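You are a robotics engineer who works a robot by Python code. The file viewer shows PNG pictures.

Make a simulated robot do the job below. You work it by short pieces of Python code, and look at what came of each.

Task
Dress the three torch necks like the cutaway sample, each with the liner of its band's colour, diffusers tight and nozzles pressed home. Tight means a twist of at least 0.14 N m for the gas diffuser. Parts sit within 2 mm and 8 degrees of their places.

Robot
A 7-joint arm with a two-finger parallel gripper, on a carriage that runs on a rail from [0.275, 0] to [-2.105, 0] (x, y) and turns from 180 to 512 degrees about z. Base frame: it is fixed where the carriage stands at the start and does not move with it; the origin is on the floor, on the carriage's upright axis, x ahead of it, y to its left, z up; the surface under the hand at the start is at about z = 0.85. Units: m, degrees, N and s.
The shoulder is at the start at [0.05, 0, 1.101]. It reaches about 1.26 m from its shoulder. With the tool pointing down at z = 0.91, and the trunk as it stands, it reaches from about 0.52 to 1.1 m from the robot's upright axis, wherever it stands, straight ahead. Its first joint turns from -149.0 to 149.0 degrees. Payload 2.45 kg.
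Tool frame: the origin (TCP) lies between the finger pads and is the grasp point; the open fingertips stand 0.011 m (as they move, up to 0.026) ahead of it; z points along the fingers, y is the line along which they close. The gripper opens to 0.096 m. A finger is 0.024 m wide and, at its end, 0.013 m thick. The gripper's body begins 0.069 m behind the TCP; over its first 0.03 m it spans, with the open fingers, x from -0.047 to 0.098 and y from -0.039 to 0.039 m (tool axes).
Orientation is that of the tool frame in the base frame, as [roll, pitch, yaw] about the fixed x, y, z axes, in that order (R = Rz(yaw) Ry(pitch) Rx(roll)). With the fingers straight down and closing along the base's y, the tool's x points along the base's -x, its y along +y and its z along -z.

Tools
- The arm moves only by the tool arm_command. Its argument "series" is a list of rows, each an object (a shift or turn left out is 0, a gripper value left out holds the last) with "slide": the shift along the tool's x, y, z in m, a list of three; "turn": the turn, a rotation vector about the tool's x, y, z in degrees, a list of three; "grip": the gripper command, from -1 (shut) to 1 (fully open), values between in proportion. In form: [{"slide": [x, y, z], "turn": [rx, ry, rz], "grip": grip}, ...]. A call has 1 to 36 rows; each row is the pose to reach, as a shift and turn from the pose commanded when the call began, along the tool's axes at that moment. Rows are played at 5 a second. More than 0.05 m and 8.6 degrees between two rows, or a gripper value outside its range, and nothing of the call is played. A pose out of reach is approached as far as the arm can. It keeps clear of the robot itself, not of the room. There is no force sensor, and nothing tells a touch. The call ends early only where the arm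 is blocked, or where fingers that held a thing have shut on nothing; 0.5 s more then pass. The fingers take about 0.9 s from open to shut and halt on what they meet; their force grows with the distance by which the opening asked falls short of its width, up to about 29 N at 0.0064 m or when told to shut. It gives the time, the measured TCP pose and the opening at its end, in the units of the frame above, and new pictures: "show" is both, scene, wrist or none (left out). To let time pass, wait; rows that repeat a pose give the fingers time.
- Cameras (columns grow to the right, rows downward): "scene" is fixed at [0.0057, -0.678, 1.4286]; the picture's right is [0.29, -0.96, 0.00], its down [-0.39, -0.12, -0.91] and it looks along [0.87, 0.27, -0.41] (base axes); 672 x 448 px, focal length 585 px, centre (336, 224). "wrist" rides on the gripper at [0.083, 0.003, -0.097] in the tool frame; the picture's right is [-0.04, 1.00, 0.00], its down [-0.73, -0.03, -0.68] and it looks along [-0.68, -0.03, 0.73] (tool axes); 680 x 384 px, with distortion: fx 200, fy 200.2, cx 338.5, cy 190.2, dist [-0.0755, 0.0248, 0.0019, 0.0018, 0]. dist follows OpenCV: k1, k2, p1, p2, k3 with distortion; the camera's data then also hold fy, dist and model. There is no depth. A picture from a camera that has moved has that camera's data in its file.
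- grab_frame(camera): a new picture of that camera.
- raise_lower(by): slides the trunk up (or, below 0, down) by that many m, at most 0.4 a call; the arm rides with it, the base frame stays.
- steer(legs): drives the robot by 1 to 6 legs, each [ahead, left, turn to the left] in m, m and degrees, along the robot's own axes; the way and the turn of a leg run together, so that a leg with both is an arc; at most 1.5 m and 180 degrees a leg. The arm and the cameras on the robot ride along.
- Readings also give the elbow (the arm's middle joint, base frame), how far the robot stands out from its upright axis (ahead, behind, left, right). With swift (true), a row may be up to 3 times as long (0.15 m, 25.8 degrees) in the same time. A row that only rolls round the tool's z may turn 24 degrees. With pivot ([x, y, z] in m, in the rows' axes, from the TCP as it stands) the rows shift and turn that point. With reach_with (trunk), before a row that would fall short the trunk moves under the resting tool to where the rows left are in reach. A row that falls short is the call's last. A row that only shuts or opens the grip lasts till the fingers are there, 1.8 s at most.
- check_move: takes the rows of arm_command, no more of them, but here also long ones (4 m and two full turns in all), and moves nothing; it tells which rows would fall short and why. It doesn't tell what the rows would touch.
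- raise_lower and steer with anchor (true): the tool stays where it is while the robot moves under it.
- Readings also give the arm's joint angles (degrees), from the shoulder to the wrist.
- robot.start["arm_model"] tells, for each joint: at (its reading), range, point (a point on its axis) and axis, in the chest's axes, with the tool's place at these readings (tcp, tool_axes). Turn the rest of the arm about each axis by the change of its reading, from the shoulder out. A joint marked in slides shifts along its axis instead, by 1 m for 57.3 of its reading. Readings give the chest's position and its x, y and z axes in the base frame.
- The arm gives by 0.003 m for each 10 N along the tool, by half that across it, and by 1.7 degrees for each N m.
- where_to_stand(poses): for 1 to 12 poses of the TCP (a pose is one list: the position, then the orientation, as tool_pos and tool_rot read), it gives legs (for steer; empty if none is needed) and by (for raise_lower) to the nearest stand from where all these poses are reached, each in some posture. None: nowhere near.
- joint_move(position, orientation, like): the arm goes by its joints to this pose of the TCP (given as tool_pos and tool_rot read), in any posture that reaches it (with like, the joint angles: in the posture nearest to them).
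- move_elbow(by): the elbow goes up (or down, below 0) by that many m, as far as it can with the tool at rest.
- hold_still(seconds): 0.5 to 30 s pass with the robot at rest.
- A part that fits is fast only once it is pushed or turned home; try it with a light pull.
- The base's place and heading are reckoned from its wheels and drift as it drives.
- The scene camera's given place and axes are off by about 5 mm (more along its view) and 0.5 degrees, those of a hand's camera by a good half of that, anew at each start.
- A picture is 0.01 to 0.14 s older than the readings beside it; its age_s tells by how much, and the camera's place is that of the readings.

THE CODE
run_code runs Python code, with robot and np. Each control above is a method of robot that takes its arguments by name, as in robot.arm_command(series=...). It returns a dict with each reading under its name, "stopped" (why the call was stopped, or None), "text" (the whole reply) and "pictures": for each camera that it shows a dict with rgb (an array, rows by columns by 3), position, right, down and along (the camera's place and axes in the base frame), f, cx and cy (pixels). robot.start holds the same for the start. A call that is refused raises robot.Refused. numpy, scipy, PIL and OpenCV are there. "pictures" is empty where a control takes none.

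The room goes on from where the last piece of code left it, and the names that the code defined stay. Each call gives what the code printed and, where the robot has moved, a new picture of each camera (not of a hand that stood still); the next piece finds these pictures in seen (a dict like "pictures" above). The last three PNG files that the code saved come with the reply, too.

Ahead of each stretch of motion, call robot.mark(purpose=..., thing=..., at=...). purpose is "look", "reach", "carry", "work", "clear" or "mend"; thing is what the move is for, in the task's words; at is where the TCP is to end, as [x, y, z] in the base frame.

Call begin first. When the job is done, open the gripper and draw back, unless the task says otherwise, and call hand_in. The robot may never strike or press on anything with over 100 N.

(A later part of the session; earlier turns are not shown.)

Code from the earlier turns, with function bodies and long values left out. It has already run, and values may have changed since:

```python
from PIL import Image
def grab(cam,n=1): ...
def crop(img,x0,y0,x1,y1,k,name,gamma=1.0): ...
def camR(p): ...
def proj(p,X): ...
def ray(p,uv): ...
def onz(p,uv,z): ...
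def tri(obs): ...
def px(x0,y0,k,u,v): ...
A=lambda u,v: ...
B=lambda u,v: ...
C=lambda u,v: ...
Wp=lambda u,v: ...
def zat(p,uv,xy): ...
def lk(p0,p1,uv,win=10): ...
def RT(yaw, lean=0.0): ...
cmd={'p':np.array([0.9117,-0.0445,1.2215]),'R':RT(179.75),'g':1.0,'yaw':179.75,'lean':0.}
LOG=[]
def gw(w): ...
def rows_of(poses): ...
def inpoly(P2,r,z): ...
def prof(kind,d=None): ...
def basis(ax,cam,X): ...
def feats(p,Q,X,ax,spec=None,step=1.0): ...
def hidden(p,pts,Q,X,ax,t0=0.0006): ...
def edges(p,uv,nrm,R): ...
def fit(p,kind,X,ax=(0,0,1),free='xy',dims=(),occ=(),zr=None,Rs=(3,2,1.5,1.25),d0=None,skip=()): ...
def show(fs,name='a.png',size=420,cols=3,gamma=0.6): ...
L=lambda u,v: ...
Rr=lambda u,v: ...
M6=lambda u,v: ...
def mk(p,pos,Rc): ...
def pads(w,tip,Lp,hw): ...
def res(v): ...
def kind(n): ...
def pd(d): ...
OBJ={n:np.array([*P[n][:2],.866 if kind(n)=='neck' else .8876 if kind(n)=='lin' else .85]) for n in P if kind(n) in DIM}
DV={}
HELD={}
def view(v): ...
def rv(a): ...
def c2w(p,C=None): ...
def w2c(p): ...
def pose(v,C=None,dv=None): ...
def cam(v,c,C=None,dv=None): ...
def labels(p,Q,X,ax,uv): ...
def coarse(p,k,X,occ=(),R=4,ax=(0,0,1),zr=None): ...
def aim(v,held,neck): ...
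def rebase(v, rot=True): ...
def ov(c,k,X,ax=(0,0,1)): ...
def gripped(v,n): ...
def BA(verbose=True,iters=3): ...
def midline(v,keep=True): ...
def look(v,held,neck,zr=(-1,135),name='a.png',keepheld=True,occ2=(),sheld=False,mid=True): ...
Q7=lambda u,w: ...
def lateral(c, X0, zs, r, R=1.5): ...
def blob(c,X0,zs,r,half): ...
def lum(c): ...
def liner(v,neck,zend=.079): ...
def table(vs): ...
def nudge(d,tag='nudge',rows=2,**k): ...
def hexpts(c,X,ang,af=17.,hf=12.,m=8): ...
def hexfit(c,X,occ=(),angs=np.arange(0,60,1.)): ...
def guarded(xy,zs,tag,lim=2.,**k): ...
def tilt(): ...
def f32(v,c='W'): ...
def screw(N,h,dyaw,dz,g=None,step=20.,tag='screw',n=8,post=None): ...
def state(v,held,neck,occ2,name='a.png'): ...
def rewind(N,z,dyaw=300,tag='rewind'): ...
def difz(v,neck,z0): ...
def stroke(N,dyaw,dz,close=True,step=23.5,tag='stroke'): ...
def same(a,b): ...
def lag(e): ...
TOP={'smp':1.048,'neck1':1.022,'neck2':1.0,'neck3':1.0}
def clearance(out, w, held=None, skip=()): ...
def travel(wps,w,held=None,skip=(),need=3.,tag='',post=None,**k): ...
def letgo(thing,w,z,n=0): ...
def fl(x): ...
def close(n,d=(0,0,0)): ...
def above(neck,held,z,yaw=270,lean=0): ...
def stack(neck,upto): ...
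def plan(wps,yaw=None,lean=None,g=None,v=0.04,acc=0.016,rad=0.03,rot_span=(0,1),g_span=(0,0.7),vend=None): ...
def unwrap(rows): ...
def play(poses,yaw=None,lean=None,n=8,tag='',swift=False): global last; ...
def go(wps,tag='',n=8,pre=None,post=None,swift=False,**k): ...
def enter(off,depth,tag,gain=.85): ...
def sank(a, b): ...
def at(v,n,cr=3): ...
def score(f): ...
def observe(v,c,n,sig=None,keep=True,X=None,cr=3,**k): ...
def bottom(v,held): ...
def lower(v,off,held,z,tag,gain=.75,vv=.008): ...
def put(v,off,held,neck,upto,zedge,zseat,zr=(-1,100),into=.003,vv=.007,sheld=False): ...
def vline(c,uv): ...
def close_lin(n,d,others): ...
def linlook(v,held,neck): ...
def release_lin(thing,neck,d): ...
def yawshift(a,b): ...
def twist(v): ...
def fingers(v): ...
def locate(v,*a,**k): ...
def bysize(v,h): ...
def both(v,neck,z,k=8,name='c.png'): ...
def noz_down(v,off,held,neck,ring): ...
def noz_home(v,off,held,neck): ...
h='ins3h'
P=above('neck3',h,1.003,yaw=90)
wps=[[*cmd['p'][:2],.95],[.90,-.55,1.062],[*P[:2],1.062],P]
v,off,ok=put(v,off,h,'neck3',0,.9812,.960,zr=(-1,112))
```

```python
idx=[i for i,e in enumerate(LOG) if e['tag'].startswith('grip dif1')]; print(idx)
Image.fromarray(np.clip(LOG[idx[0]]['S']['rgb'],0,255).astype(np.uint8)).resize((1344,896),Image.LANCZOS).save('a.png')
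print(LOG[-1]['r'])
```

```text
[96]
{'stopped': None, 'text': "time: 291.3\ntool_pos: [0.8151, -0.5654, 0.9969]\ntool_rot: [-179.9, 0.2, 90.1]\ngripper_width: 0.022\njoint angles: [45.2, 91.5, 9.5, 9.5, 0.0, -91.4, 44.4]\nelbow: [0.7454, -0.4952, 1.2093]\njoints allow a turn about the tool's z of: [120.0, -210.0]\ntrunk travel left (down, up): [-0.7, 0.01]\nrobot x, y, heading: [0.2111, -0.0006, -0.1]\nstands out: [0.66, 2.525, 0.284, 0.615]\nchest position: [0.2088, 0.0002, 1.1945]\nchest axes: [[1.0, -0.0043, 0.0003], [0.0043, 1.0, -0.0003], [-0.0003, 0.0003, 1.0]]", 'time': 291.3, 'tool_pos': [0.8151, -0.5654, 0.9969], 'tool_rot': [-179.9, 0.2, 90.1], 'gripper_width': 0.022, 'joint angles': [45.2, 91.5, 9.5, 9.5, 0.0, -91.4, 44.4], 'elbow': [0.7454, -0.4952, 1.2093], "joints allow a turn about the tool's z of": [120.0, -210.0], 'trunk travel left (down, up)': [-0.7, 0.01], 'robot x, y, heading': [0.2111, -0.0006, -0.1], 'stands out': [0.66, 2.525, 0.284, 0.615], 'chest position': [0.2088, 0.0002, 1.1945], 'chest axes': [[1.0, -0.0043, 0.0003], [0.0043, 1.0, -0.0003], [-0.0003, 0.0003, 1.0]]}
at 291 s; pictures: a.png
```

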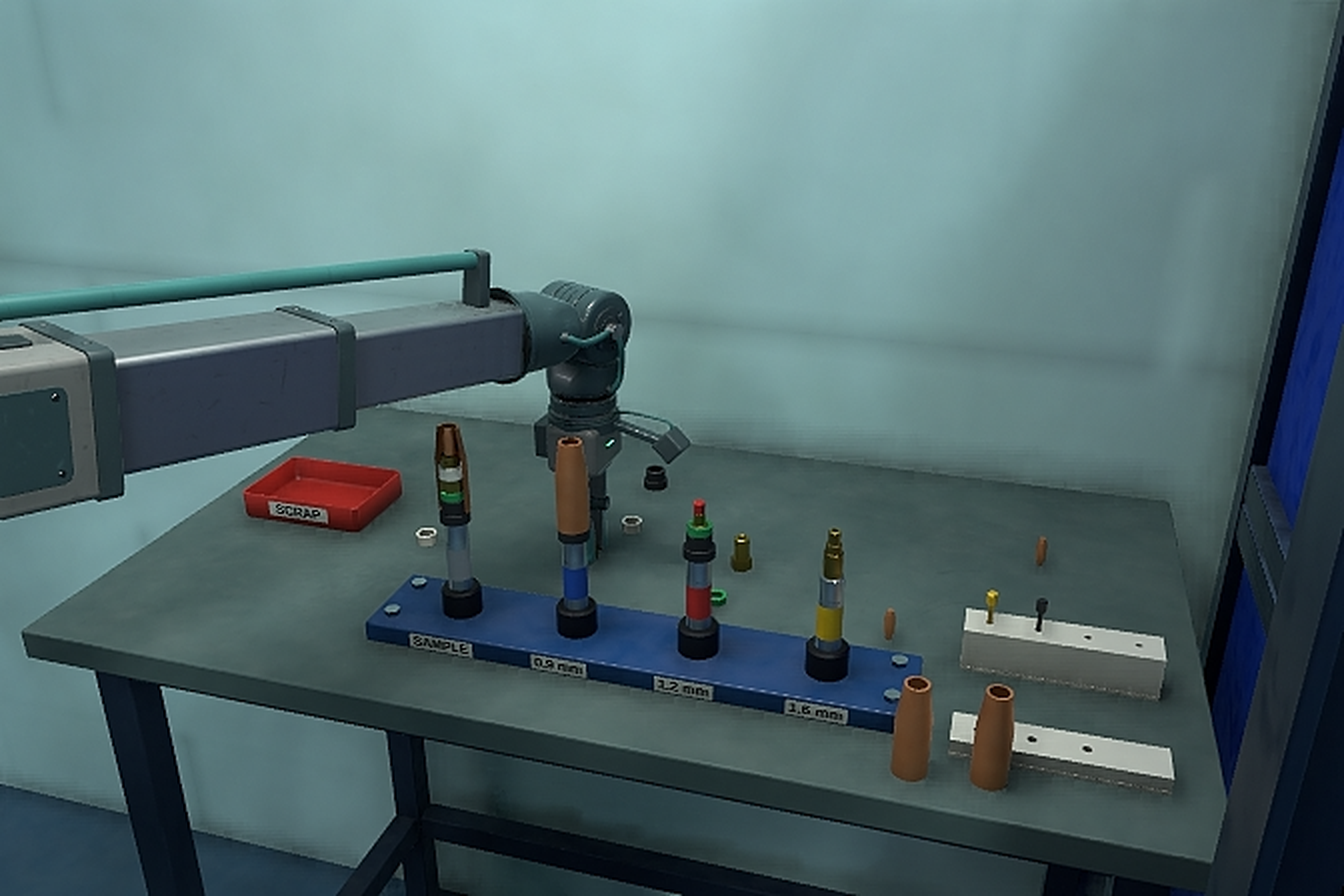

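```python
letgo('insulator',.036,1.056)
n='grn3'; G=np.array([*OBJ[n][:2],.8812])+[.0003,-.0002,0]
robot.mark(purpose='reach',thing='green seal',at=fl(G))
v=travel([[*cmd['p'][:2],1.056],[G[0],G[1]-.02,1.045],[*G[:2],.94],G],.036,skip=('neck3',n),rad=[.02,.05,.03],tag='to grn3')
d=at(v,n)
f=fit(cam(v,'S'),'ins',[*OBJ['neck3'][:2],.96],free='yz'); print('ins z',f['X']); show([[f]],'b.png',size=300)
```

```text
#144 let go t=292.1 cmd [ 0.8159 -0.5669  0.9951] err mm [-0.   0.4  1. ] deg [-0.2 -0.   0.1] w 0.0357 
15 rows, gaps [(22.1, 'neck3', 'finger'), (22.7, 'dif2', 'link'), (26.9, 'neck2', 'camera'), (32.7, 'plate', 'finger')]
#145 to grn3 t=295.6 cmd [ 0.9257 -0.4427  0.8812] err mm [-1.2 -0.3  1.8] deg [-0.2 -0.   0.1] w 0.0357 
dv [-0.45 -0.88  0.95 -0.02  0.01  0.02] {'grn3': [-0.01, 0.04], 'dif2': [0.01, 0.01]}
part in tool [ 1.3   0.31 32.2 ] world [  0.28   1.26 -32.21]
ins z [ 0.8161 -0.5664  0.9596]
at 296 s; pictures: scene, wrist, a.png, b.png
```

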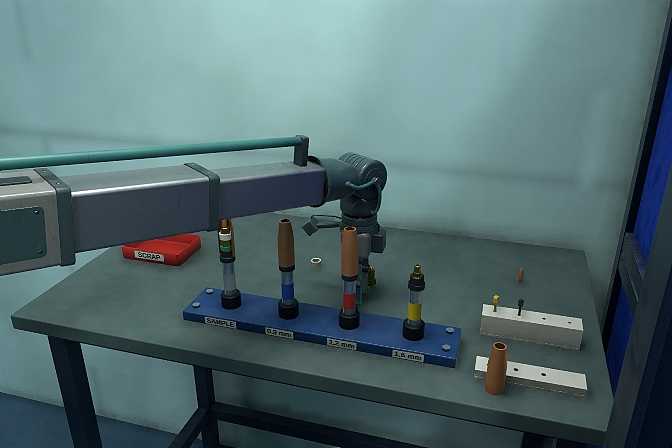

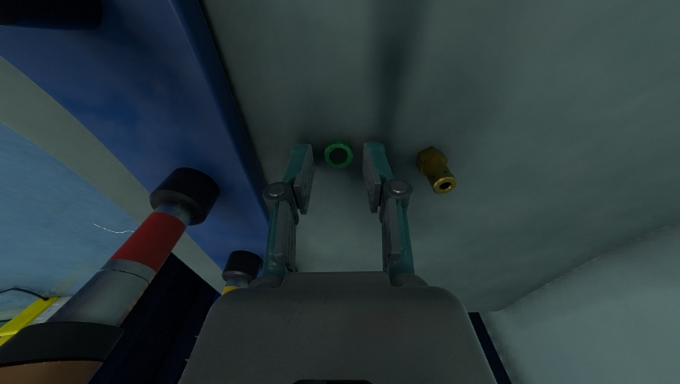

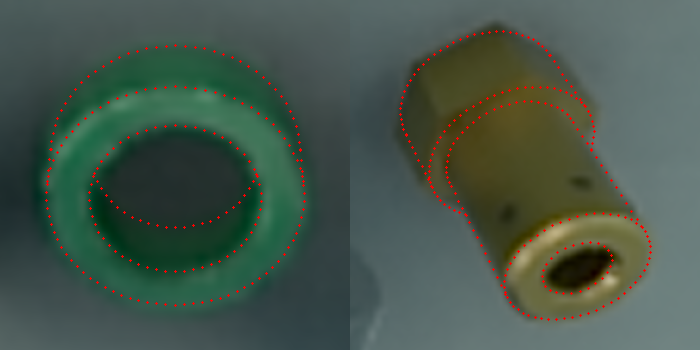

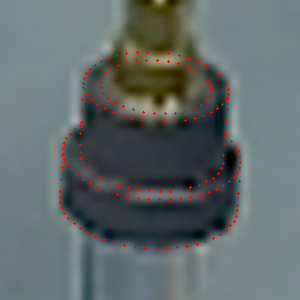

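```python
e=close(n,(d[0]*.8,d[1]*.8,d[2]+29)); v=len(LOG)-1; h=n+'h'
```

```text
#146 grip grn3 t=296.4 cmd [ 0.9259 -0.4417  0.878 ] err mm [-1.2  0.   2.4] deg [-0.2 -0.   0.1] w 0.0205 
dv [-0.65 -1.23  0.63 -0.01 -0.03 -0.06] {'dif2': [-0.02, 0.05]}
grn3h [ 0.76  0.01 28.71] rms 0.32
at 296 s; pictures: scene, wrist, b.png
```

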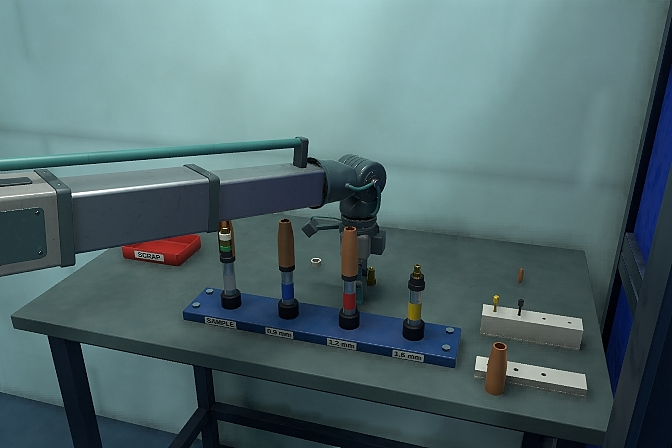

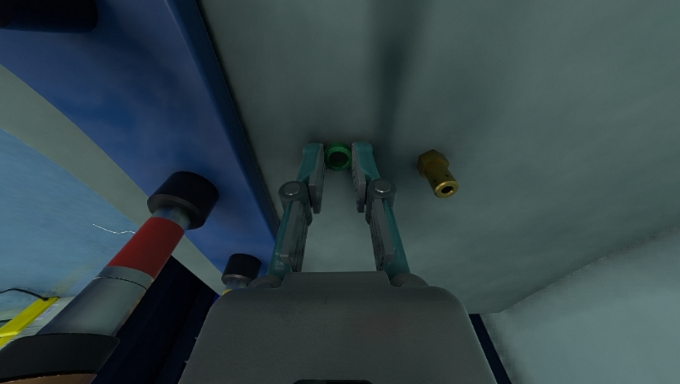

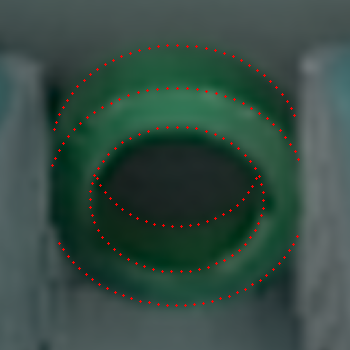

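```python
P=above('neck3',h,1.003,yaw=90)
robot.mark(purpose='carry',thing='green seal',at=fl([*P[:2],.9815+HELD[h][2]]))
v=travel([[*cmd['p'][:2],.96],[.875,-.53,1.054],[*P[:2],1.054],P],.0205,held=h,skip=('neck3',),rad=[.05,.04,.012],tag='grn3 to neck3')
off=look(v,h,'neck3',occ2=stack('neck3',1))
```

```text
12 rows, gaps [(21.3, 'neck3', 'held'), (29.1, 'dif2', 'link'), (37.9, 'neck2', 'body'), (38.5, 'plate', 'link')]
#147 grn3 to neck3 t=299.2 cmd [ 0.8163 -0.5671  1.0317] err mm [-0.4 -0.5  0.5] deg [-0.2  0.1  0.1] w 0.0205 
dv [ 0.09 -0.18  0.26 -0.05 -0.06 -0.02] {'tip3': [-0.0, 0.2]}
dv [ 0.39 -0.78  0.5  -0.08 -0.02  0.04] held [ 0.76  0.01 28.71] bottom z 1.0036 OFF mm [ 0.72 -1.08] wrist only [ 0.68 -1.35] tilt -0.7
at 299 s; pictures: scene, wrist, a.png
```

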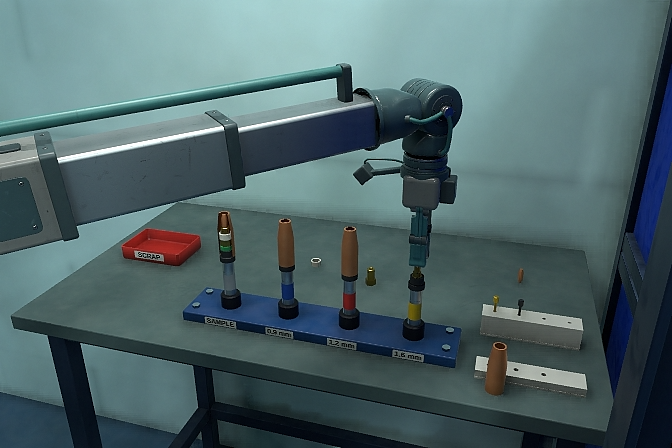

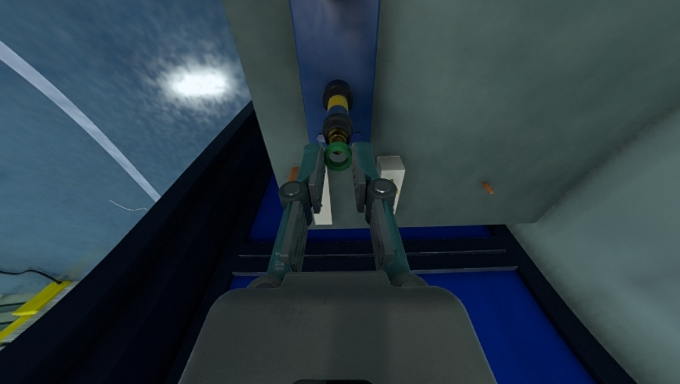

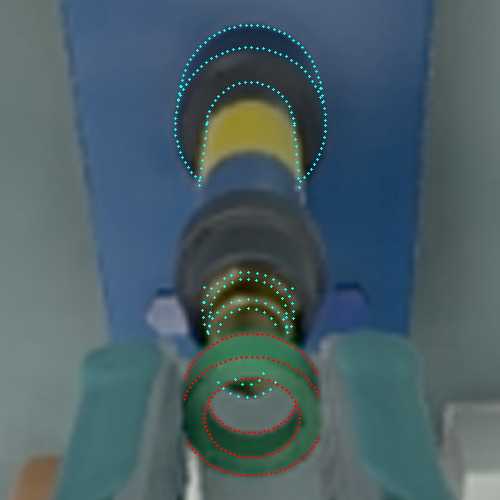

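```python
v=lower(v,off,h,.9908,'grn3 lower',gain=.7,vv=.006); off=look(v,h,'neck3',occ2=stack('neck3',1))
```

```text
#148 grn3 lower t=300.4 cmd [ 0.8158 -0.5664  1.0191] err mm [-1.4  0.2  1.2] deg [-0.2 -0.   0.1] w 0.0205 
dv [ 0.25 -0.11  0.37 -0.06 -0.1   0.01] {'tip3': [0.0, 0.28]}
dv [ 0.39 -0.71  0.62 -0.07 -0.06  0.09] held [ 0.75  0.01 28.71] bottom z 0.9912 OFF mm [ 0.22 -0.31] wrist only [ 0.21 -0.45] tilt 0.0
at 300 s; pictures: scene, wrist, a.png
```

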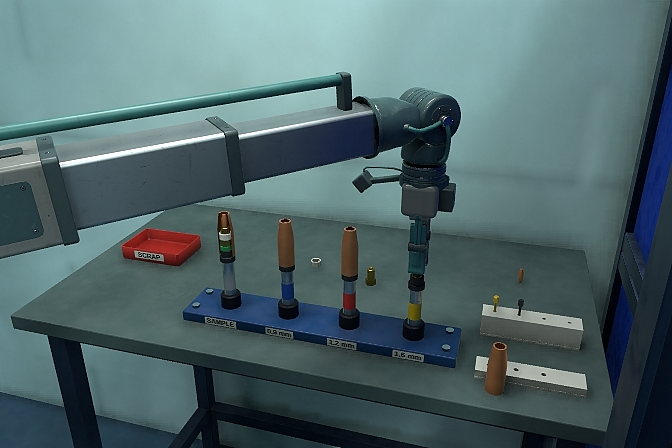

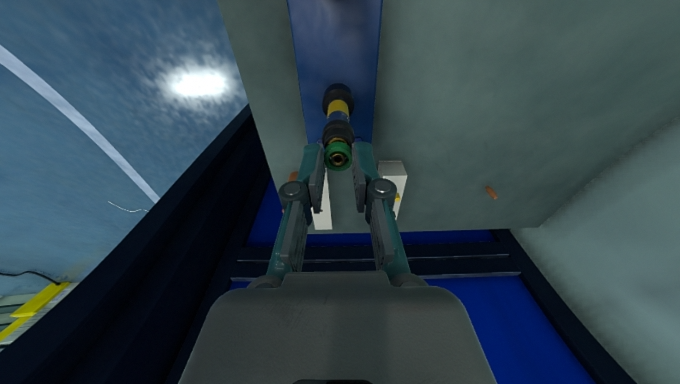

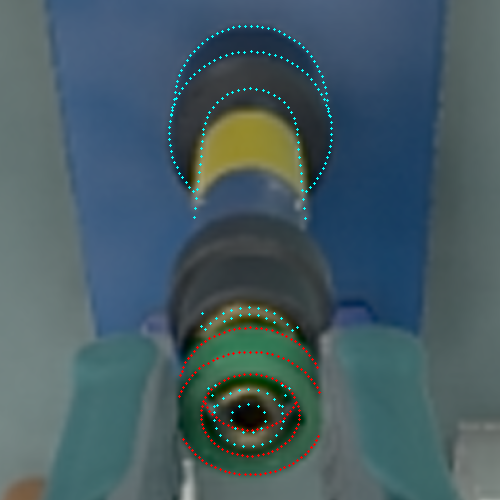

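```python
v,off,ok=put(v,off,h,'neck3',1,.9885,.9815,zr=(-1,135),vv=.004); print(ok)
```

```text
#149 enter t=301.3 cmd [ 0.8156 -0.5661  1.0135] err mm [-0.8  1.5  0.8] deg [-0.2 -0.   0.1] w 0.0205 
  load 0.0
  sank 6.8 of 5.7
dv [ 0.16  0.17 -0.    0.02 -0.02  0.05] {'tip3': [0.01, -0.0]}
dv [ 0.17  0.27 -0.01  0.02 -0.02  0.04] held [ 0.75  0.01 28.71] bottom z 0.9849 OFF mm [-0.2   0.97] wrist only [-0.22  1.03] tilt 0.0
#150 seat t=302.2 cmd [ 0.8157 -0.5666  1.0084] err mm [-0.5  0.2  2.5] deg [-0.2 -0.   0.1] w 0.0205 
dv [ 0.5  -0.08  0.64 -0.08 -0.17  0.04] {'tip3': [0.0, 0.5]}
dv [ 0.32  0.01  1.21 -0.14 -0.13  0.08] held [ 0.75  0.01 28.72] bottom z 0.9810 OFF mm [0.08 0.1 ] wrist only [0.07 0.26] tilt 1.4
True
at 302 s; pictures: scene, wrist, a.png
```

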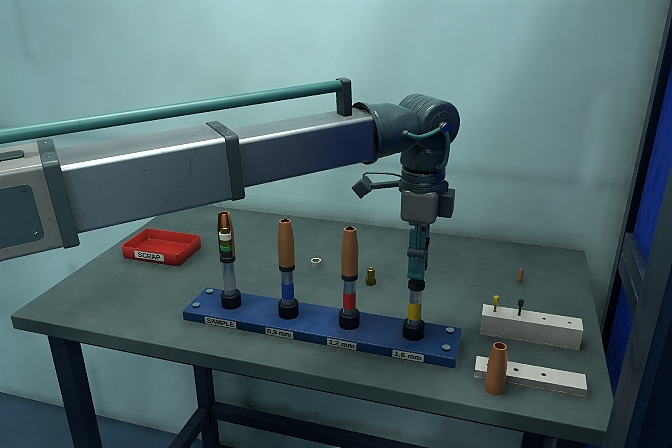

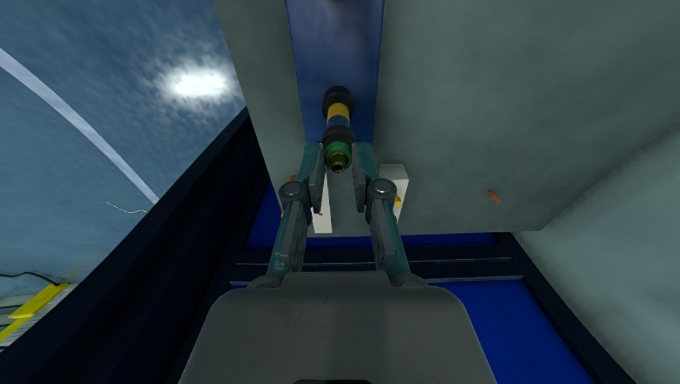

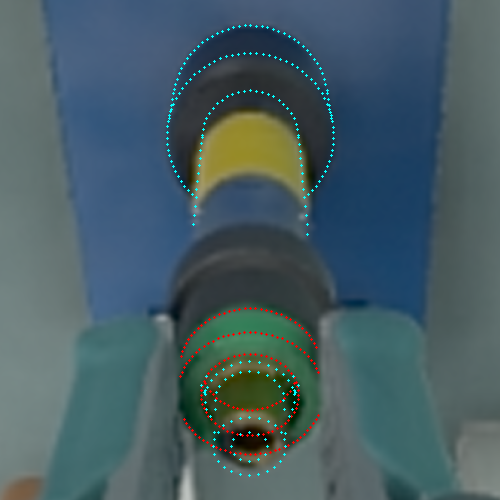

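```python
letgo('green seal',.029,1.056)
n='linY'; G=np.array([*OBJ[n][:2],.9385])+[.0003,-.0002,0]
robot.mark(purpose='reach',thing='yellow liner',at=fl(G))
v=travel([[*cmd['p'][:2],1.058],[*G[:2],1.03],G],.029,skip=('neck3',n),rad=[.022,.045],yaw=180,rot_span=(.12,.85),tag='to linY')
locate(v)
fs=[observe(v,'W',m,cr=2) for m in('linY','linK')]; BA(False); tp,R=pose(v); print('dv',np.round(DV[v],2),'part',np.round((OBJ[n]-tp)*1e3,2),OBJ[n]); 
f=fit(cam(v,'S'),'grn',[*OBJ['neck3'][:2],.9815],free='yz'); print('grn z',f['X']); show([fs+[f]],'a.png',size=350)
```

```text
#151 let go t=303.1 cmd [ 0.8157 -0.5666  1.0084] err mm [-0.2  0.5  1.8] deg [-0.3 -0.   0.1] w 0.0289 
17 rows, gaps [(7.8, 'linK', 'finger'), (18.1, 'neck3', 'finger'), (21.5, 'block', 'finger'), (40.4, 'neck2', 'camera')]
#152 to linY t=306.9 cmd [ 0.8962 -0.6909  0.9385] err mm [-1.2  0.9  3.1] deg [-0.1  0.3 -0.4] w 0.0289 
dv [-0.09  1.13  0.11 -0.12  0.03 -0.35] {'dif2': [0.14, 0.24], 'wht2': [-0.04, -0.08]}
dv [-0.33  0.62  0.87 -0.18  0.05 -0.34] part [  0.12  -0.36 -51.07] [ 0.8959 -0.6908  0.8885]
grn z [ 0.816  -0.5667  0.9819]
at 307 s; pictures: scene, wrist, a.png
```

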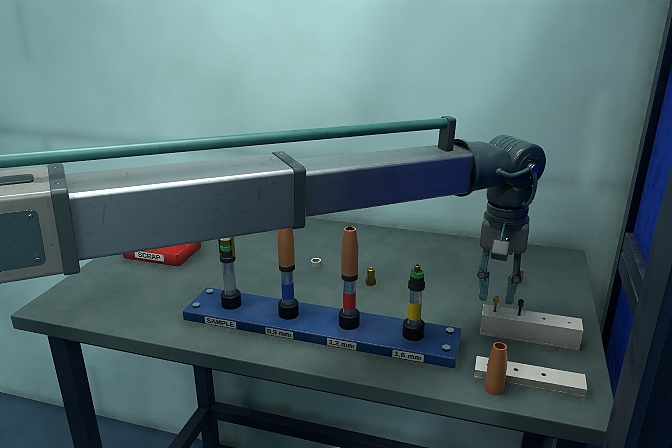

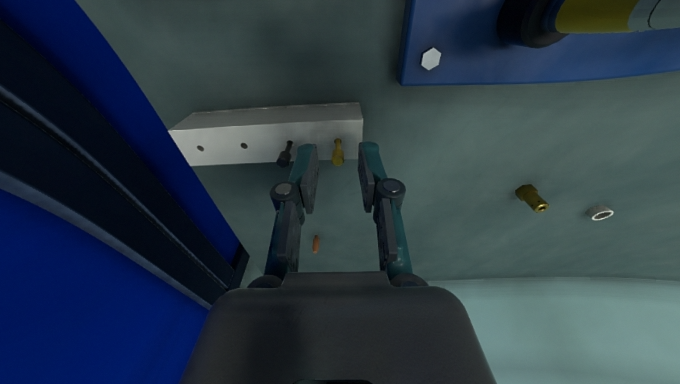

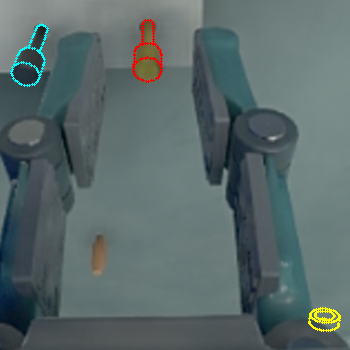

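```python
e=close_lin(n,(0.1,-0.3,-1.7),['linK']); v=len(LOG)-1; h=n+'h'; print(DV[v])
```

```text
#153 grip linY t=307.8 cmd [ 0.8963 -0.6912  0.9368] err mm [-0.7 -0.1  1.1] deg [-0.2  0.2  0.1] w 0.0094 
dv [-0.21 -0.28  0.32 -0.16  0.08  0.15] {'dif2': [0.01, 0.13], 'wht2': [0.01, -0.06]}
linYh [ 0.06  0.16 48.85] rms 0.25
[-0.1946 -0.2845  0.3129 -0.1554  0.0908  0.1444]
at 308 s; pictures: scene, wrist, b.png
```

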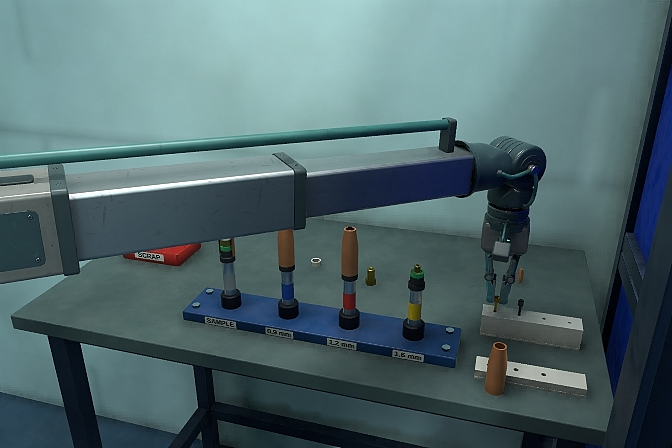

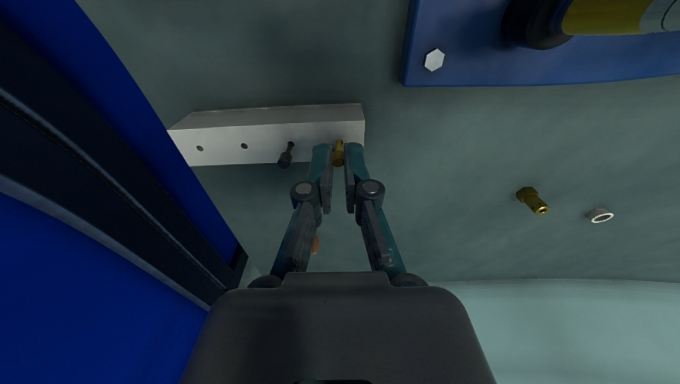

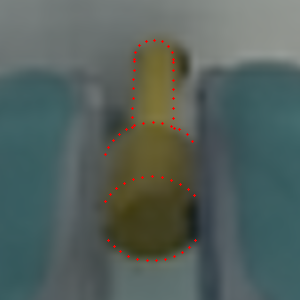

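```python
P=above('neck3',h,1.0028+.0345,yaw=270); print(P)
robot.mark(purpose='carry',thing='yellow liner',at=fl([*P[:2],.9785+HELD[h][2]]))
v=travel([[*cmd['p'][:2],1.06],[.845,-.61,1.108],[*P[:2],1.108],P],.0094,held=h,skip=('neck3',),need=0,rad=[.055,.04,.012],yaw=270,rot_span=(.22,.9),acc=.012,tag='linY to neck3')
end=linlook(v,h,'neck3')
```

```text
[ 0.8165 -0.5662  1.0862]
19 rows, gaps [(0.0, 'block', 'held'), (17.3, 'linK', 'finger'), (19.5, 'neck3', 'held'), (61.6, 'plate', 'held')]
#154 linY to neck3 t=312.0 cmd [ 0.8165 -0.5662  1.0862] err mm [-0.4  1.1  1.9] deg [-0.  -0.1 -0.1] w 0.0094 
dv [ 0.49  0.15  0.35  0.06 -0.13 -0.08] {'dif2': [0.01, 0.05], 'wht2': [-0.01, 0.02]}
dv [ 0.01  0.36  0.46  0.01 -0.17 -0.13] held [ 0.06  0.16 48.85] bottom z 1.0379 OFF mm [0.39 0.19] wrist only [ 0.23 -0.16] tilt 0.0
W edge mean -0.11 blob mean -0.40 lines [ 0.18 -0.21] [ 0.53 -0.67]
S edge mean -0.00 blob mean 0.58 lines [ 1.18 -0.47] [-0.55  0.8 ]
END off [ 0.03 -0.24] end z 1.0034
at 312 s; pictures: scene, wrist, a.png
```

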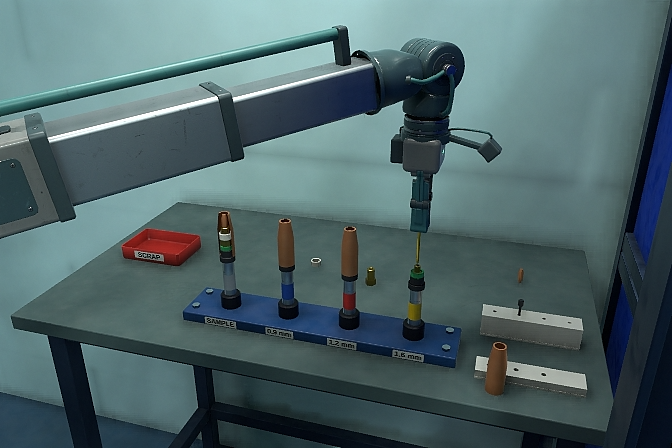

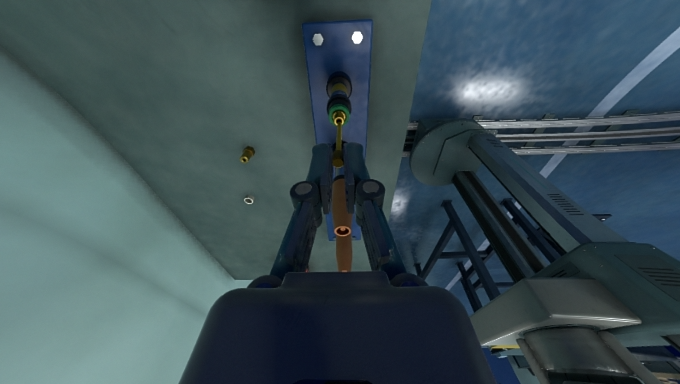

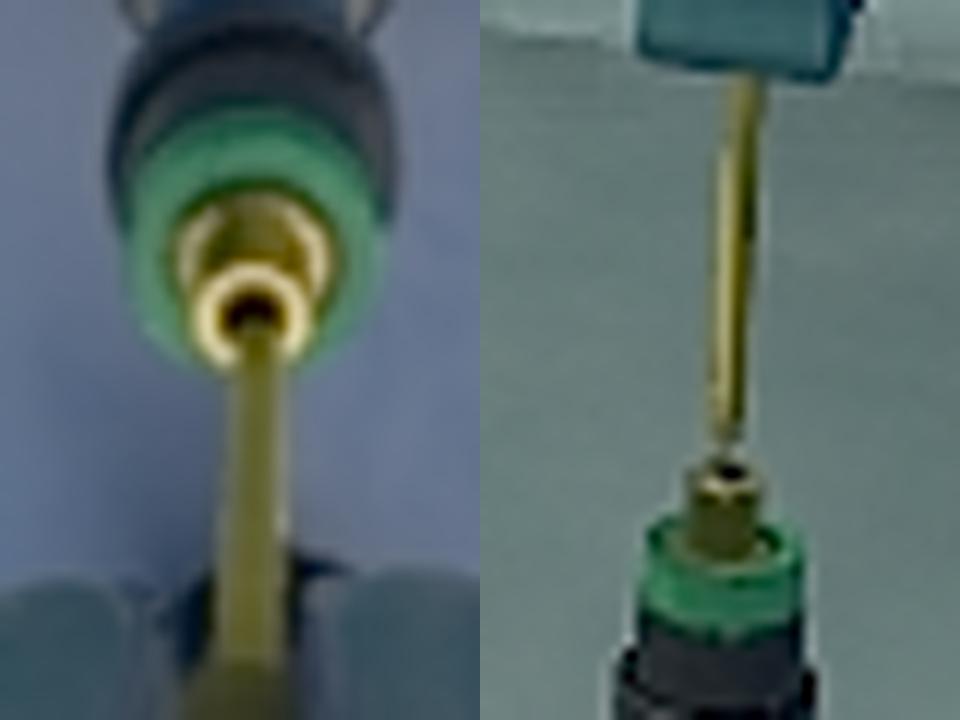

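```python
v0=v; v=enter(np.array([-.00015,0]),.008,'lin enter'); print('sank',sank(v0,v))
off=look(v,h,'neck3',occ2=stack('neck3',2),keepheld=False)
N=OBJ['neck3']; u,w_=proj(cam(v,'S'),[*N[:2],1.]).astype(int)
Image.fromarray(np.hstack([crop(LOG[v]['W']['rgb'],318,95,358,155,12,None,0.6),crop(LOG[v]['S']['rgb'],u-20,w_-38,u+20,w_+22,12,None,0.7)])).save('a.png')
```

```text
#155 lin enter t=313.0 cmd [ 0.8166 -0.5662  1.0782] err mm [-0.7  2.1  1.8] deg [-0.1 -0.2 -0.2] w 0.0094 
  load 0.0
sank [ 7.5  7.3 10.8]
dv [ 0.72 -0.14  0.55  0.07 -0.19 -0.04] {'dif2': [-0.05, 0.01], 'wht2': [0.01, 0.06]}
dv [-0.08  0.13  0.8   0.01 -0.24 -0.13] held [ 0.05  0.16 48.86] bottom z 1.0302 OFF mm [ 0.35 -0.08] wrist only [ 0.18 -0.24] tilt 0.0
at 313 s; pictures: scene, wrist, a.png
```

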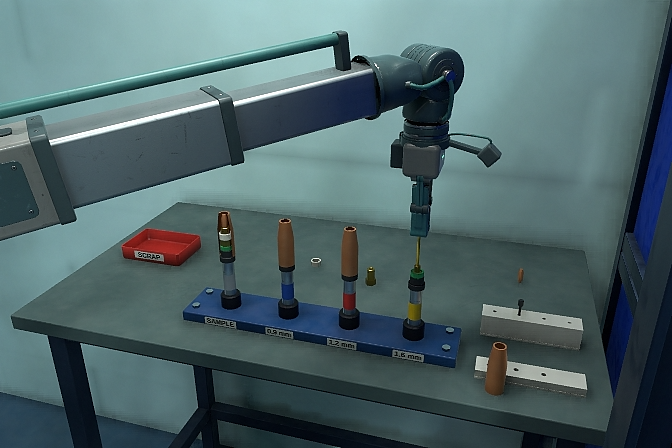

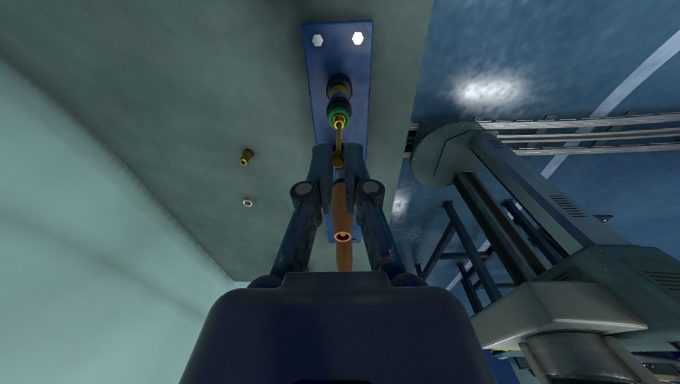

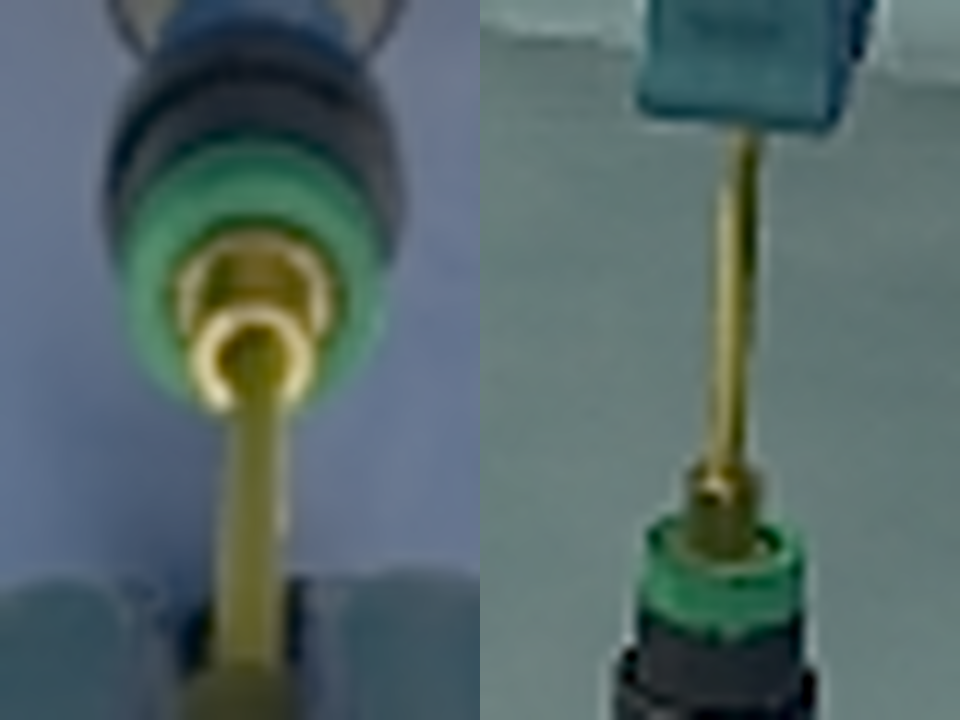

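```python
go([[*(cmd['p'][:2]-.6*off),.9785+HELD[h][2]-.0008]],acc=.004,v=.01,tag='lin home'); v=len(LOG)-1
off=look(v,h,'neck3',occ2=stack('neck3',2),zr=(-1,122),keepheld=False)
```

```text
#156 lin home t=315.1 cmd [ 0.8164 -0.5662  1.0266] err mm [-1.1  0.4  2.2] deg [-0.1 -0.2 -0.2] w 0.0094 
dv [ 0.82  0.13  0.55  0.04 -0.16 -0.11] {'dif2': [0.01, 0.14], 'wht2': [-0.01, -0.01]}
dv [ 0.49 -0.16  0.87  0.08 -0.13 -0.15] held [ 0.05  0.16 48.86] bottom z 0.9787 OFF mm [ 0.53 -0.33] wrist only [0.22 0.11] tilt 0.7
at 315 s; pictures: scene, wrist, a.png
```

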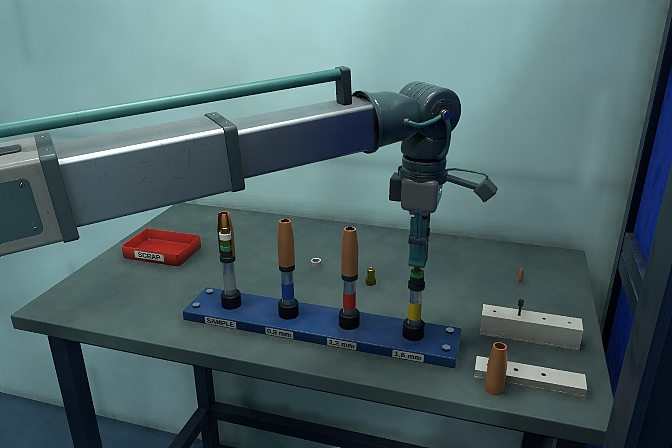

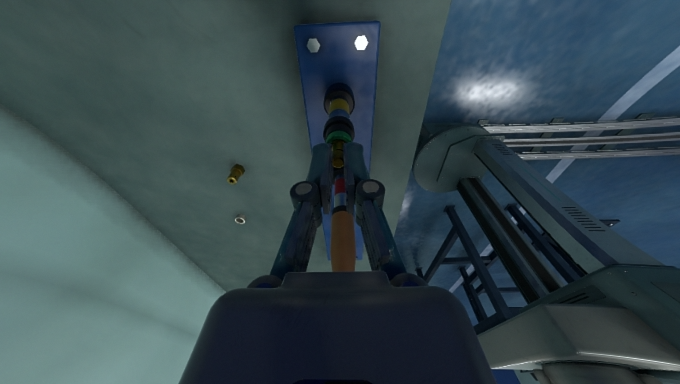

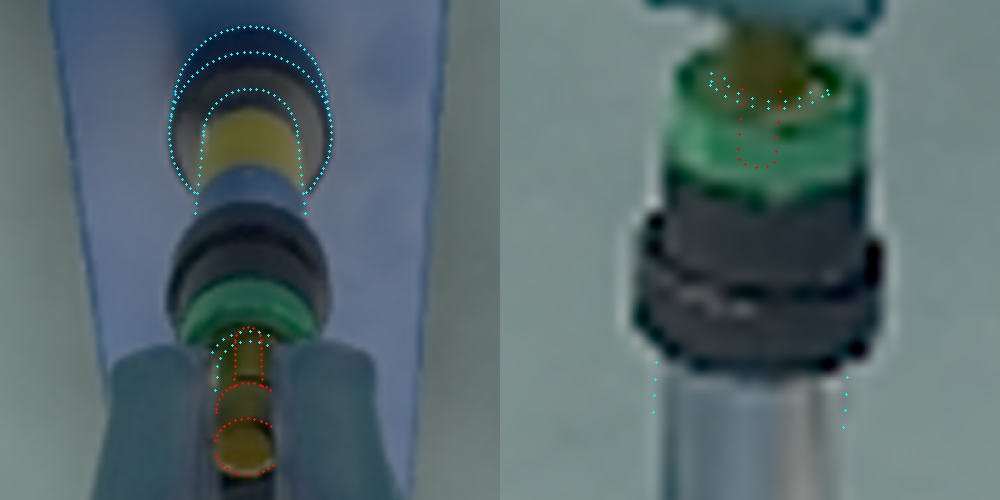

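```python
ho=release_lin('yellow liner','neck3',(-.35,.1,0)); v=len(LOG)-1
for vv_ in (145,146):
    c=cam(vv_,'W'); a,g,sc_=hexfit(c,OBJ['dif2']); print(vv_,a)
```

```text
#157 let go t=315.9 cmd [ 0.816  -0.5661  1.0266] err mm [-0.1 -1.1  1.2] deg [-0.1 -0.2 -0.2] w 0.0337 
dv [ 1.   -0.68  0.3  -0.04 -0.15 -0.11] {'dif2': [-0.07, 0.05], 'wht2': [0.01, 0.01]}
head off [0.621  0.2837]
145 7.0
146 6.0
at 316 s; pictures: scene, wrist, c.png
```

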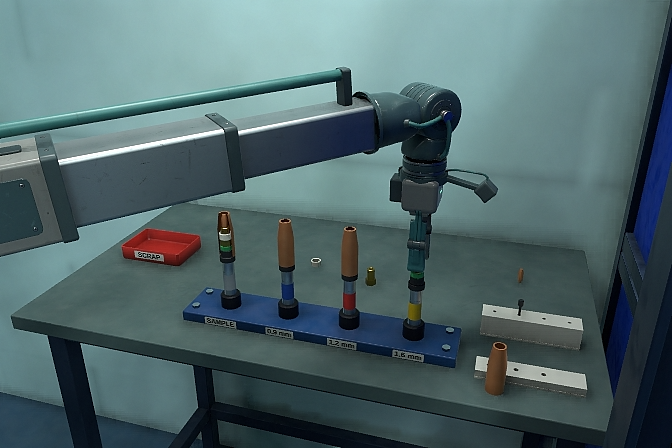

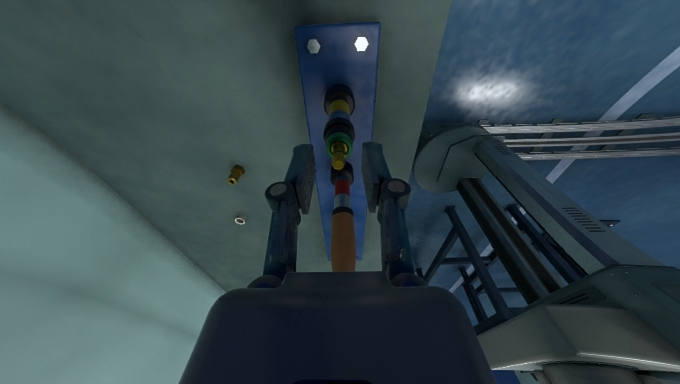

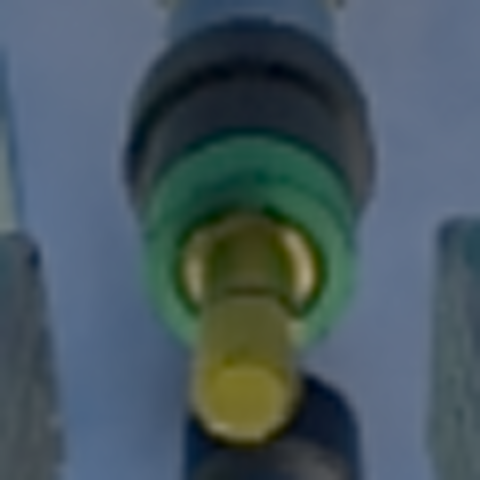

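```python
TOP['neck3']=1.008
n='dif2'; G=np.array([*OBJ[n][:2],.8812])+[.0003,-.0002,0]
robot.mark(purpose='reach',thing='gas diffuser',at=fl(G))
v=travel([[*cmd['p'][:2],1.062],[.93,-.492,1.035],[*G[:2],.95],G],.034,skip=('neck3',n),rad=[.02,.05,.035],yaw=275,tag='to dif2')
d=at(v,n); c=cam(v,'W'); a,g,sc_=hexfit(c,OBJ[n]); print('hex',a,sc_,'pads',cmd['yaw']%60-30); show([[g]],'b.png',size=400)
```

```text
13 rows, gaps [(17.8, 'neck3', 'finger'), (31.4, 'dif2', 'finger'), (44.8, 'neck2', 'link'), (95.9, 'plate', 'link')]
#158 to dif2 t=318.9 cmd [ 0.9952 -0.4506  0.8812] err mm [-2.4 -0.3  2.2] deg [-0.23  0.28 -0.1 ] w 0.0337 
dv [-0.67  0.74  0.58  0.    0.    0.  ] {'dif2': [0.01, 0.06]}
part in tool [ 0.48 -0.48 31.89] world [  0.49  -0.47 -31.89]
hex 2.0 [0.32 0.14] pads 5
at 319 s; pictures: scene, wrist, a.png, b.png
```

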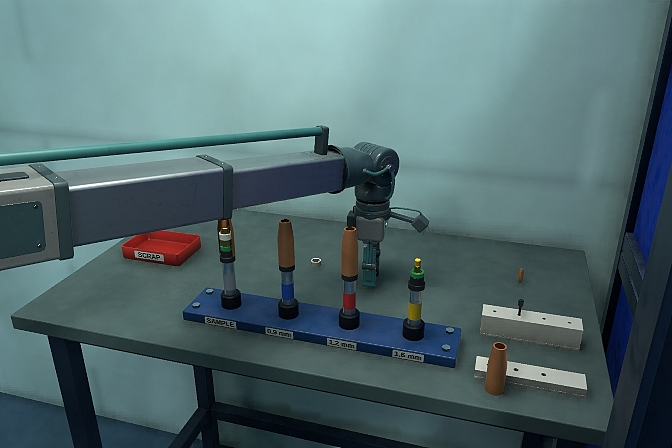

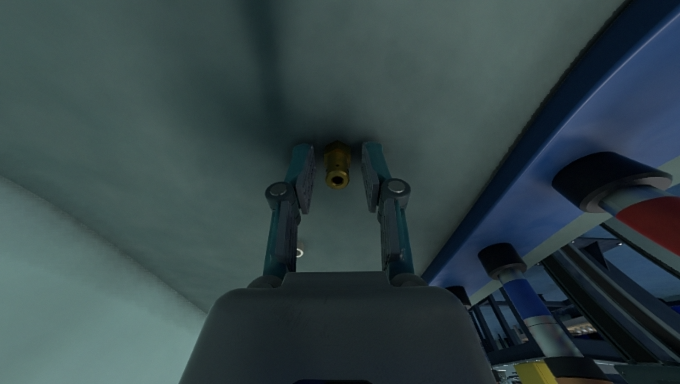

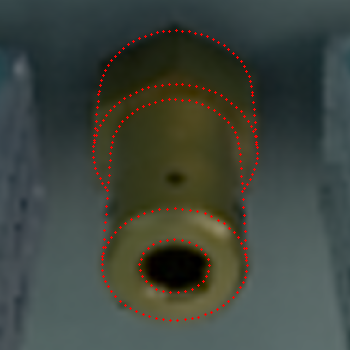

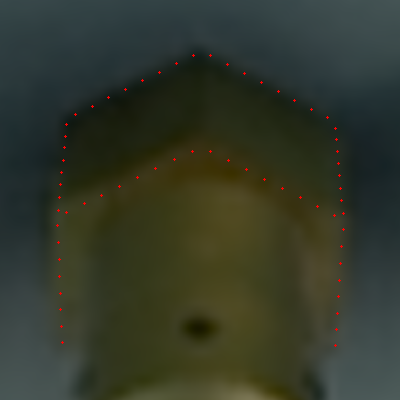

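```python
e=close(n,(d[0]*.7,d[1]*.7,-1.0)); v=len(LOG)-1; h=n+'h'
```

```text
#159 grip dif2 t=319.8 cmd [ 0.9956 -0.451   0.8802] err mm [-1.8 -0.1  1.8] deg [-0.23  0.28 -0.1 ] w 0.0184 
dv [0. 0. 0. 0. 0. 0.] {}
dif2h [-0.23  0.1  30.39] rms 0.44
at 320 s; pictures: scene, wrist, b.png
```

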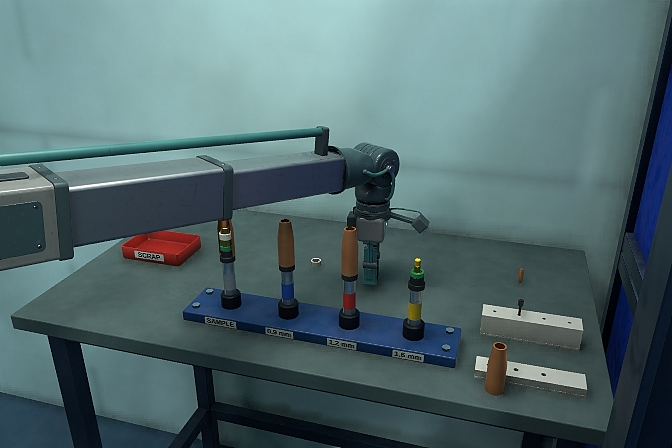

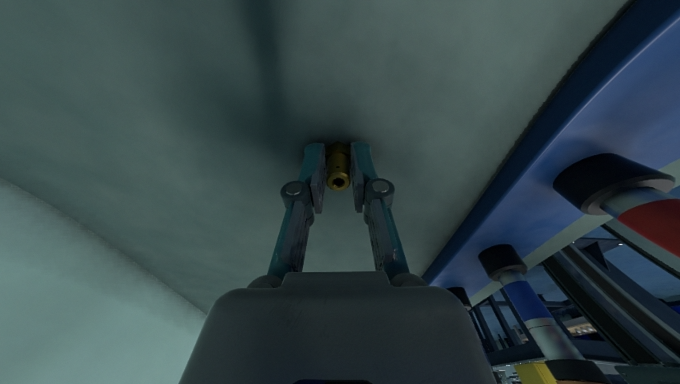

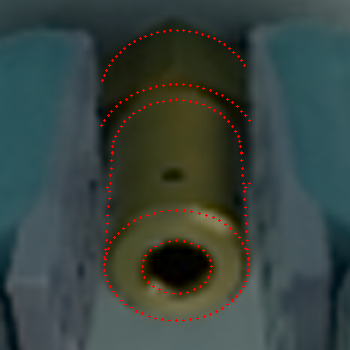

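```python
for i in range(95,116):
    e_=LOG[i]; yw=np.degrees(np.arctan2(e_['cR'][1,0],e_['cR'][0,0])); print(i,e_['tag'],np.round((e_['cp']-[*OBJ['neck2'][:2],0])*1e3,1),round(yw,1),e_['w'],e_['r']['joint angles'][6],round((180-e_['r']['joint angles'][0]-e_['r']['joint angles'][6]-yw+180)%360-180,2))
P=above('neck3',h,1.0112,yaw=298); print(P)
robot.mark(purpose='carry',thing='gas diffuser',at=fl([*P[:2],.9938+HELD[h][2]]))
v=travel([[*cmd['p'][:2],.96],[.885,-.522,1.063],[*P[:2],1.063],P],.0184,held=h,skip=('neck3',),rad=[.05,.045,.012],yaw=298,rot_span=(.1,.9),tag='dif2 to neck3')
off=look(v,h,'neck3',occ2=stack('neck3',2),zr=(-1,122))
```

```text
95 pre dif1 [155.6 158.7 881.2] -97.0 0.0336 -105.5 0.2
96 grip dif1 [155.  158.1 880.6] -93.0 0.0186 -109.6 0.2
97 dif hover n2 [  -0.3   -0.1 1041.3] -56.0 0.0186 -163.1 0.2
98 enter [  -0.6   -0.4 1033.4] -56.0 0.0186 -163.2 0.1
99 dif on thread [  -0.7    0.6 1023.3] -56.0 0.0186 -163.1 0.1
100 screw [   0.5   -0.5 1022.5] -25.0 0.0186 165.7 0.4
101 rewind [  -0.1   -0.2 1024.3] -85.0 0.0297 -134.3 0.3
102 stroke [  -0.1   -0.2 1023.1] -25.0 0.0185 165.8 0.2
103 rewind [  -0.    -0.2 1023.2] -85.0 0.0297 -134.2 0.2
104 stroke [  -0.    -0.2 1022. ] -25.0 0.0185 165.7 0.3
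105 rewind [  -0.    -0.2 1022.1] -85.0 0.0294 -134.4 0.4
106 stroke [  -0.    -0.2 1020.9] -25.0 0.0184 166.0 0.0
107 rewind [  -0.    -0.2 1021. ] -85.0 0.0297 -134.2 0.2
108 stroke [  -0.    -0.2 1020.5] 140.0 0.0186 1.0 0.0
109 stroke [  -0.    -0.2 1020.4] 114.0 0.0186 26.9 0.1
110 stroke [  -0.    -0.2 1020.3] 88.0 0.0186 52.9 0.1
111 stroke [  -0.    -0.2 1020.2] 62.0 0.0186 78.8 0.2
112 stroke [  -0.    -0.2 1020.1] 36.0 0.0189 104.3 0.7
113 stroke [  -0.    -0.2 1020.1] 30.0 0.0189 110.3 0.7
114 let go [  -0.    -0.2 1020.1] 30.0 0.0356 110.8 0.2
115 pre wht1 [136.9 329.6 880.5] 90.0 0.0356 79.9 0.1
[ 0.8168 -0.5664  1.0416]
13 rows, gaps [(21.0, 'neck3', 'held'), (59.0, 'neck2', 'link'), (104.0, 'plate', 'link'), (107.1, 'wht2', 'link')]
#160 dif2 to neck3 t=322.8 cmd [ 0.8168 -0.5664  1.0416] err mm [-1.   0.9  1.8] deg [-0.05  0.09 -0.1 ] w 0.0184 
dv [-0.09  0.2   0.16  0.05 -0.01  0.05] {'wht2': [0.0, 0.01]}
dv [ 0.39 -1.17  0.75  0.17  0.1   0.15] held [ 0.47  0.1  30.02] bottom z 1.0125 OFF mm [ 1.02 -1.83] wrist only [ 0.9  -1.46] tilt 0.0
at 323 s; pictures: scene, wrist, a.png
```

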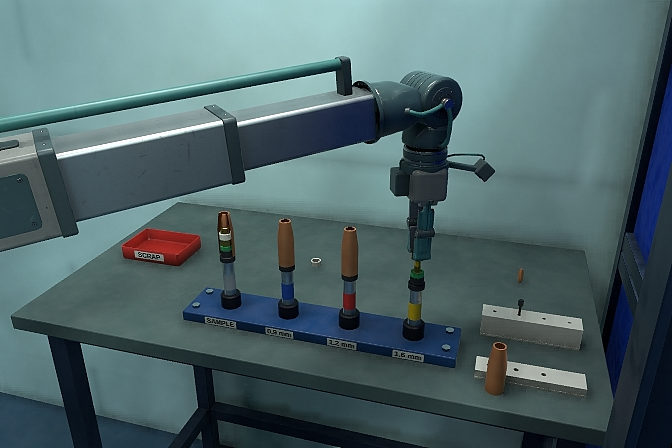

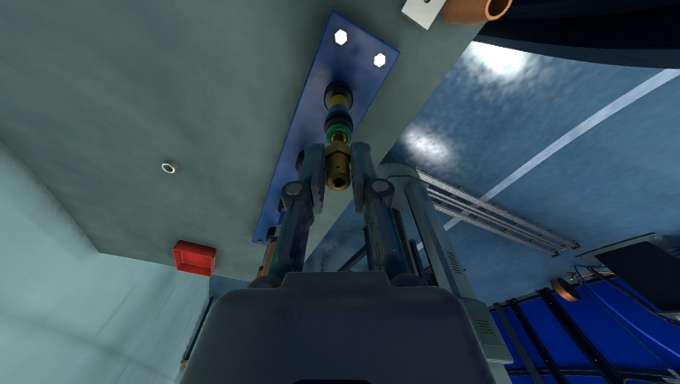

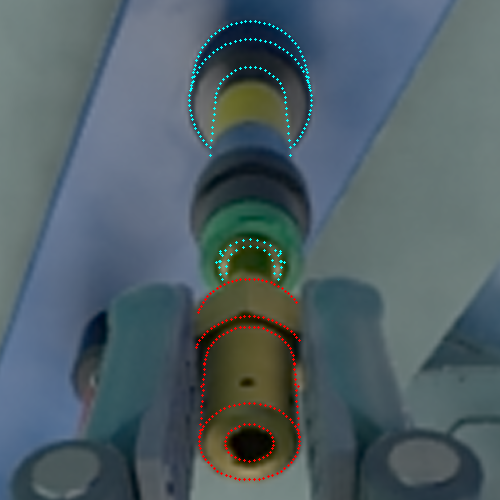

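```python
N=OBJ['neck3']; u,w_=proj(cam(v,'S'),[*N[:2],1.01]).astype(int)
N2=OBJ['neck2']; u2,w2=proj(cam(97,'S'),[*N2[:2],1.01]).astype(int)
Image.fromarray(np.hstack([crop(LOG[v]['S']['rgb'],u-18,w_-25,u+18,w_+20,16,None,0.6),crop(LOG[v]['W']['rgb'],320,115,356,160,16,None,0.7)])).save('a.png')
for i,hh,nn in((97,'dif1h','neck2'),(98,'dif1h','neck2'),(99,'dif1h','neck2'),(v,h,'neck3')):
    tp,R=pose(i); print(i,'neck axis in tool at dif bottom',np.round(R.T@(np.array([*OBJ[nn][:2],tp[2]-.03])-tp)*1e3,2),np.round(HELD[hh]*1e3,2))
for i in (97,99,159,v):
    tp,R=pose(i); f=fit(cam(i,'W'),'dup',tp+R@[0,0,.030],free='xy',occ=[fingers(i)],Rs=(2,1.5,1,1)); print(i,np.round(R.T@(f['X']-tp)*1e3,2))
```

```text
97 neck axis in tool at dif bottom [ 0.92  0.16 29.99] [ 0.57  0.03 29.93]
98 neck axis in tool at dif bottom [-0.84 -0.58 30.  ] [ 0.57  0.03 29.93]
99 neck axis in tool at dif bottom [-1.1  -0.21 30.  ] [ 0.57  0.03 29.93]
160 neck axis in tool at dif bottom [-1.63  0.14 30.  ] [ 0.47  0.1  30.02]
97 [ 0.48  0.04 30.  ]
99 [ 0.31  0.02 30.  ]
159 [ 0.8  0.1 30. ]
160 [ 0.65  0.15 30.  ]
at 323 s; pictures: a.png
```

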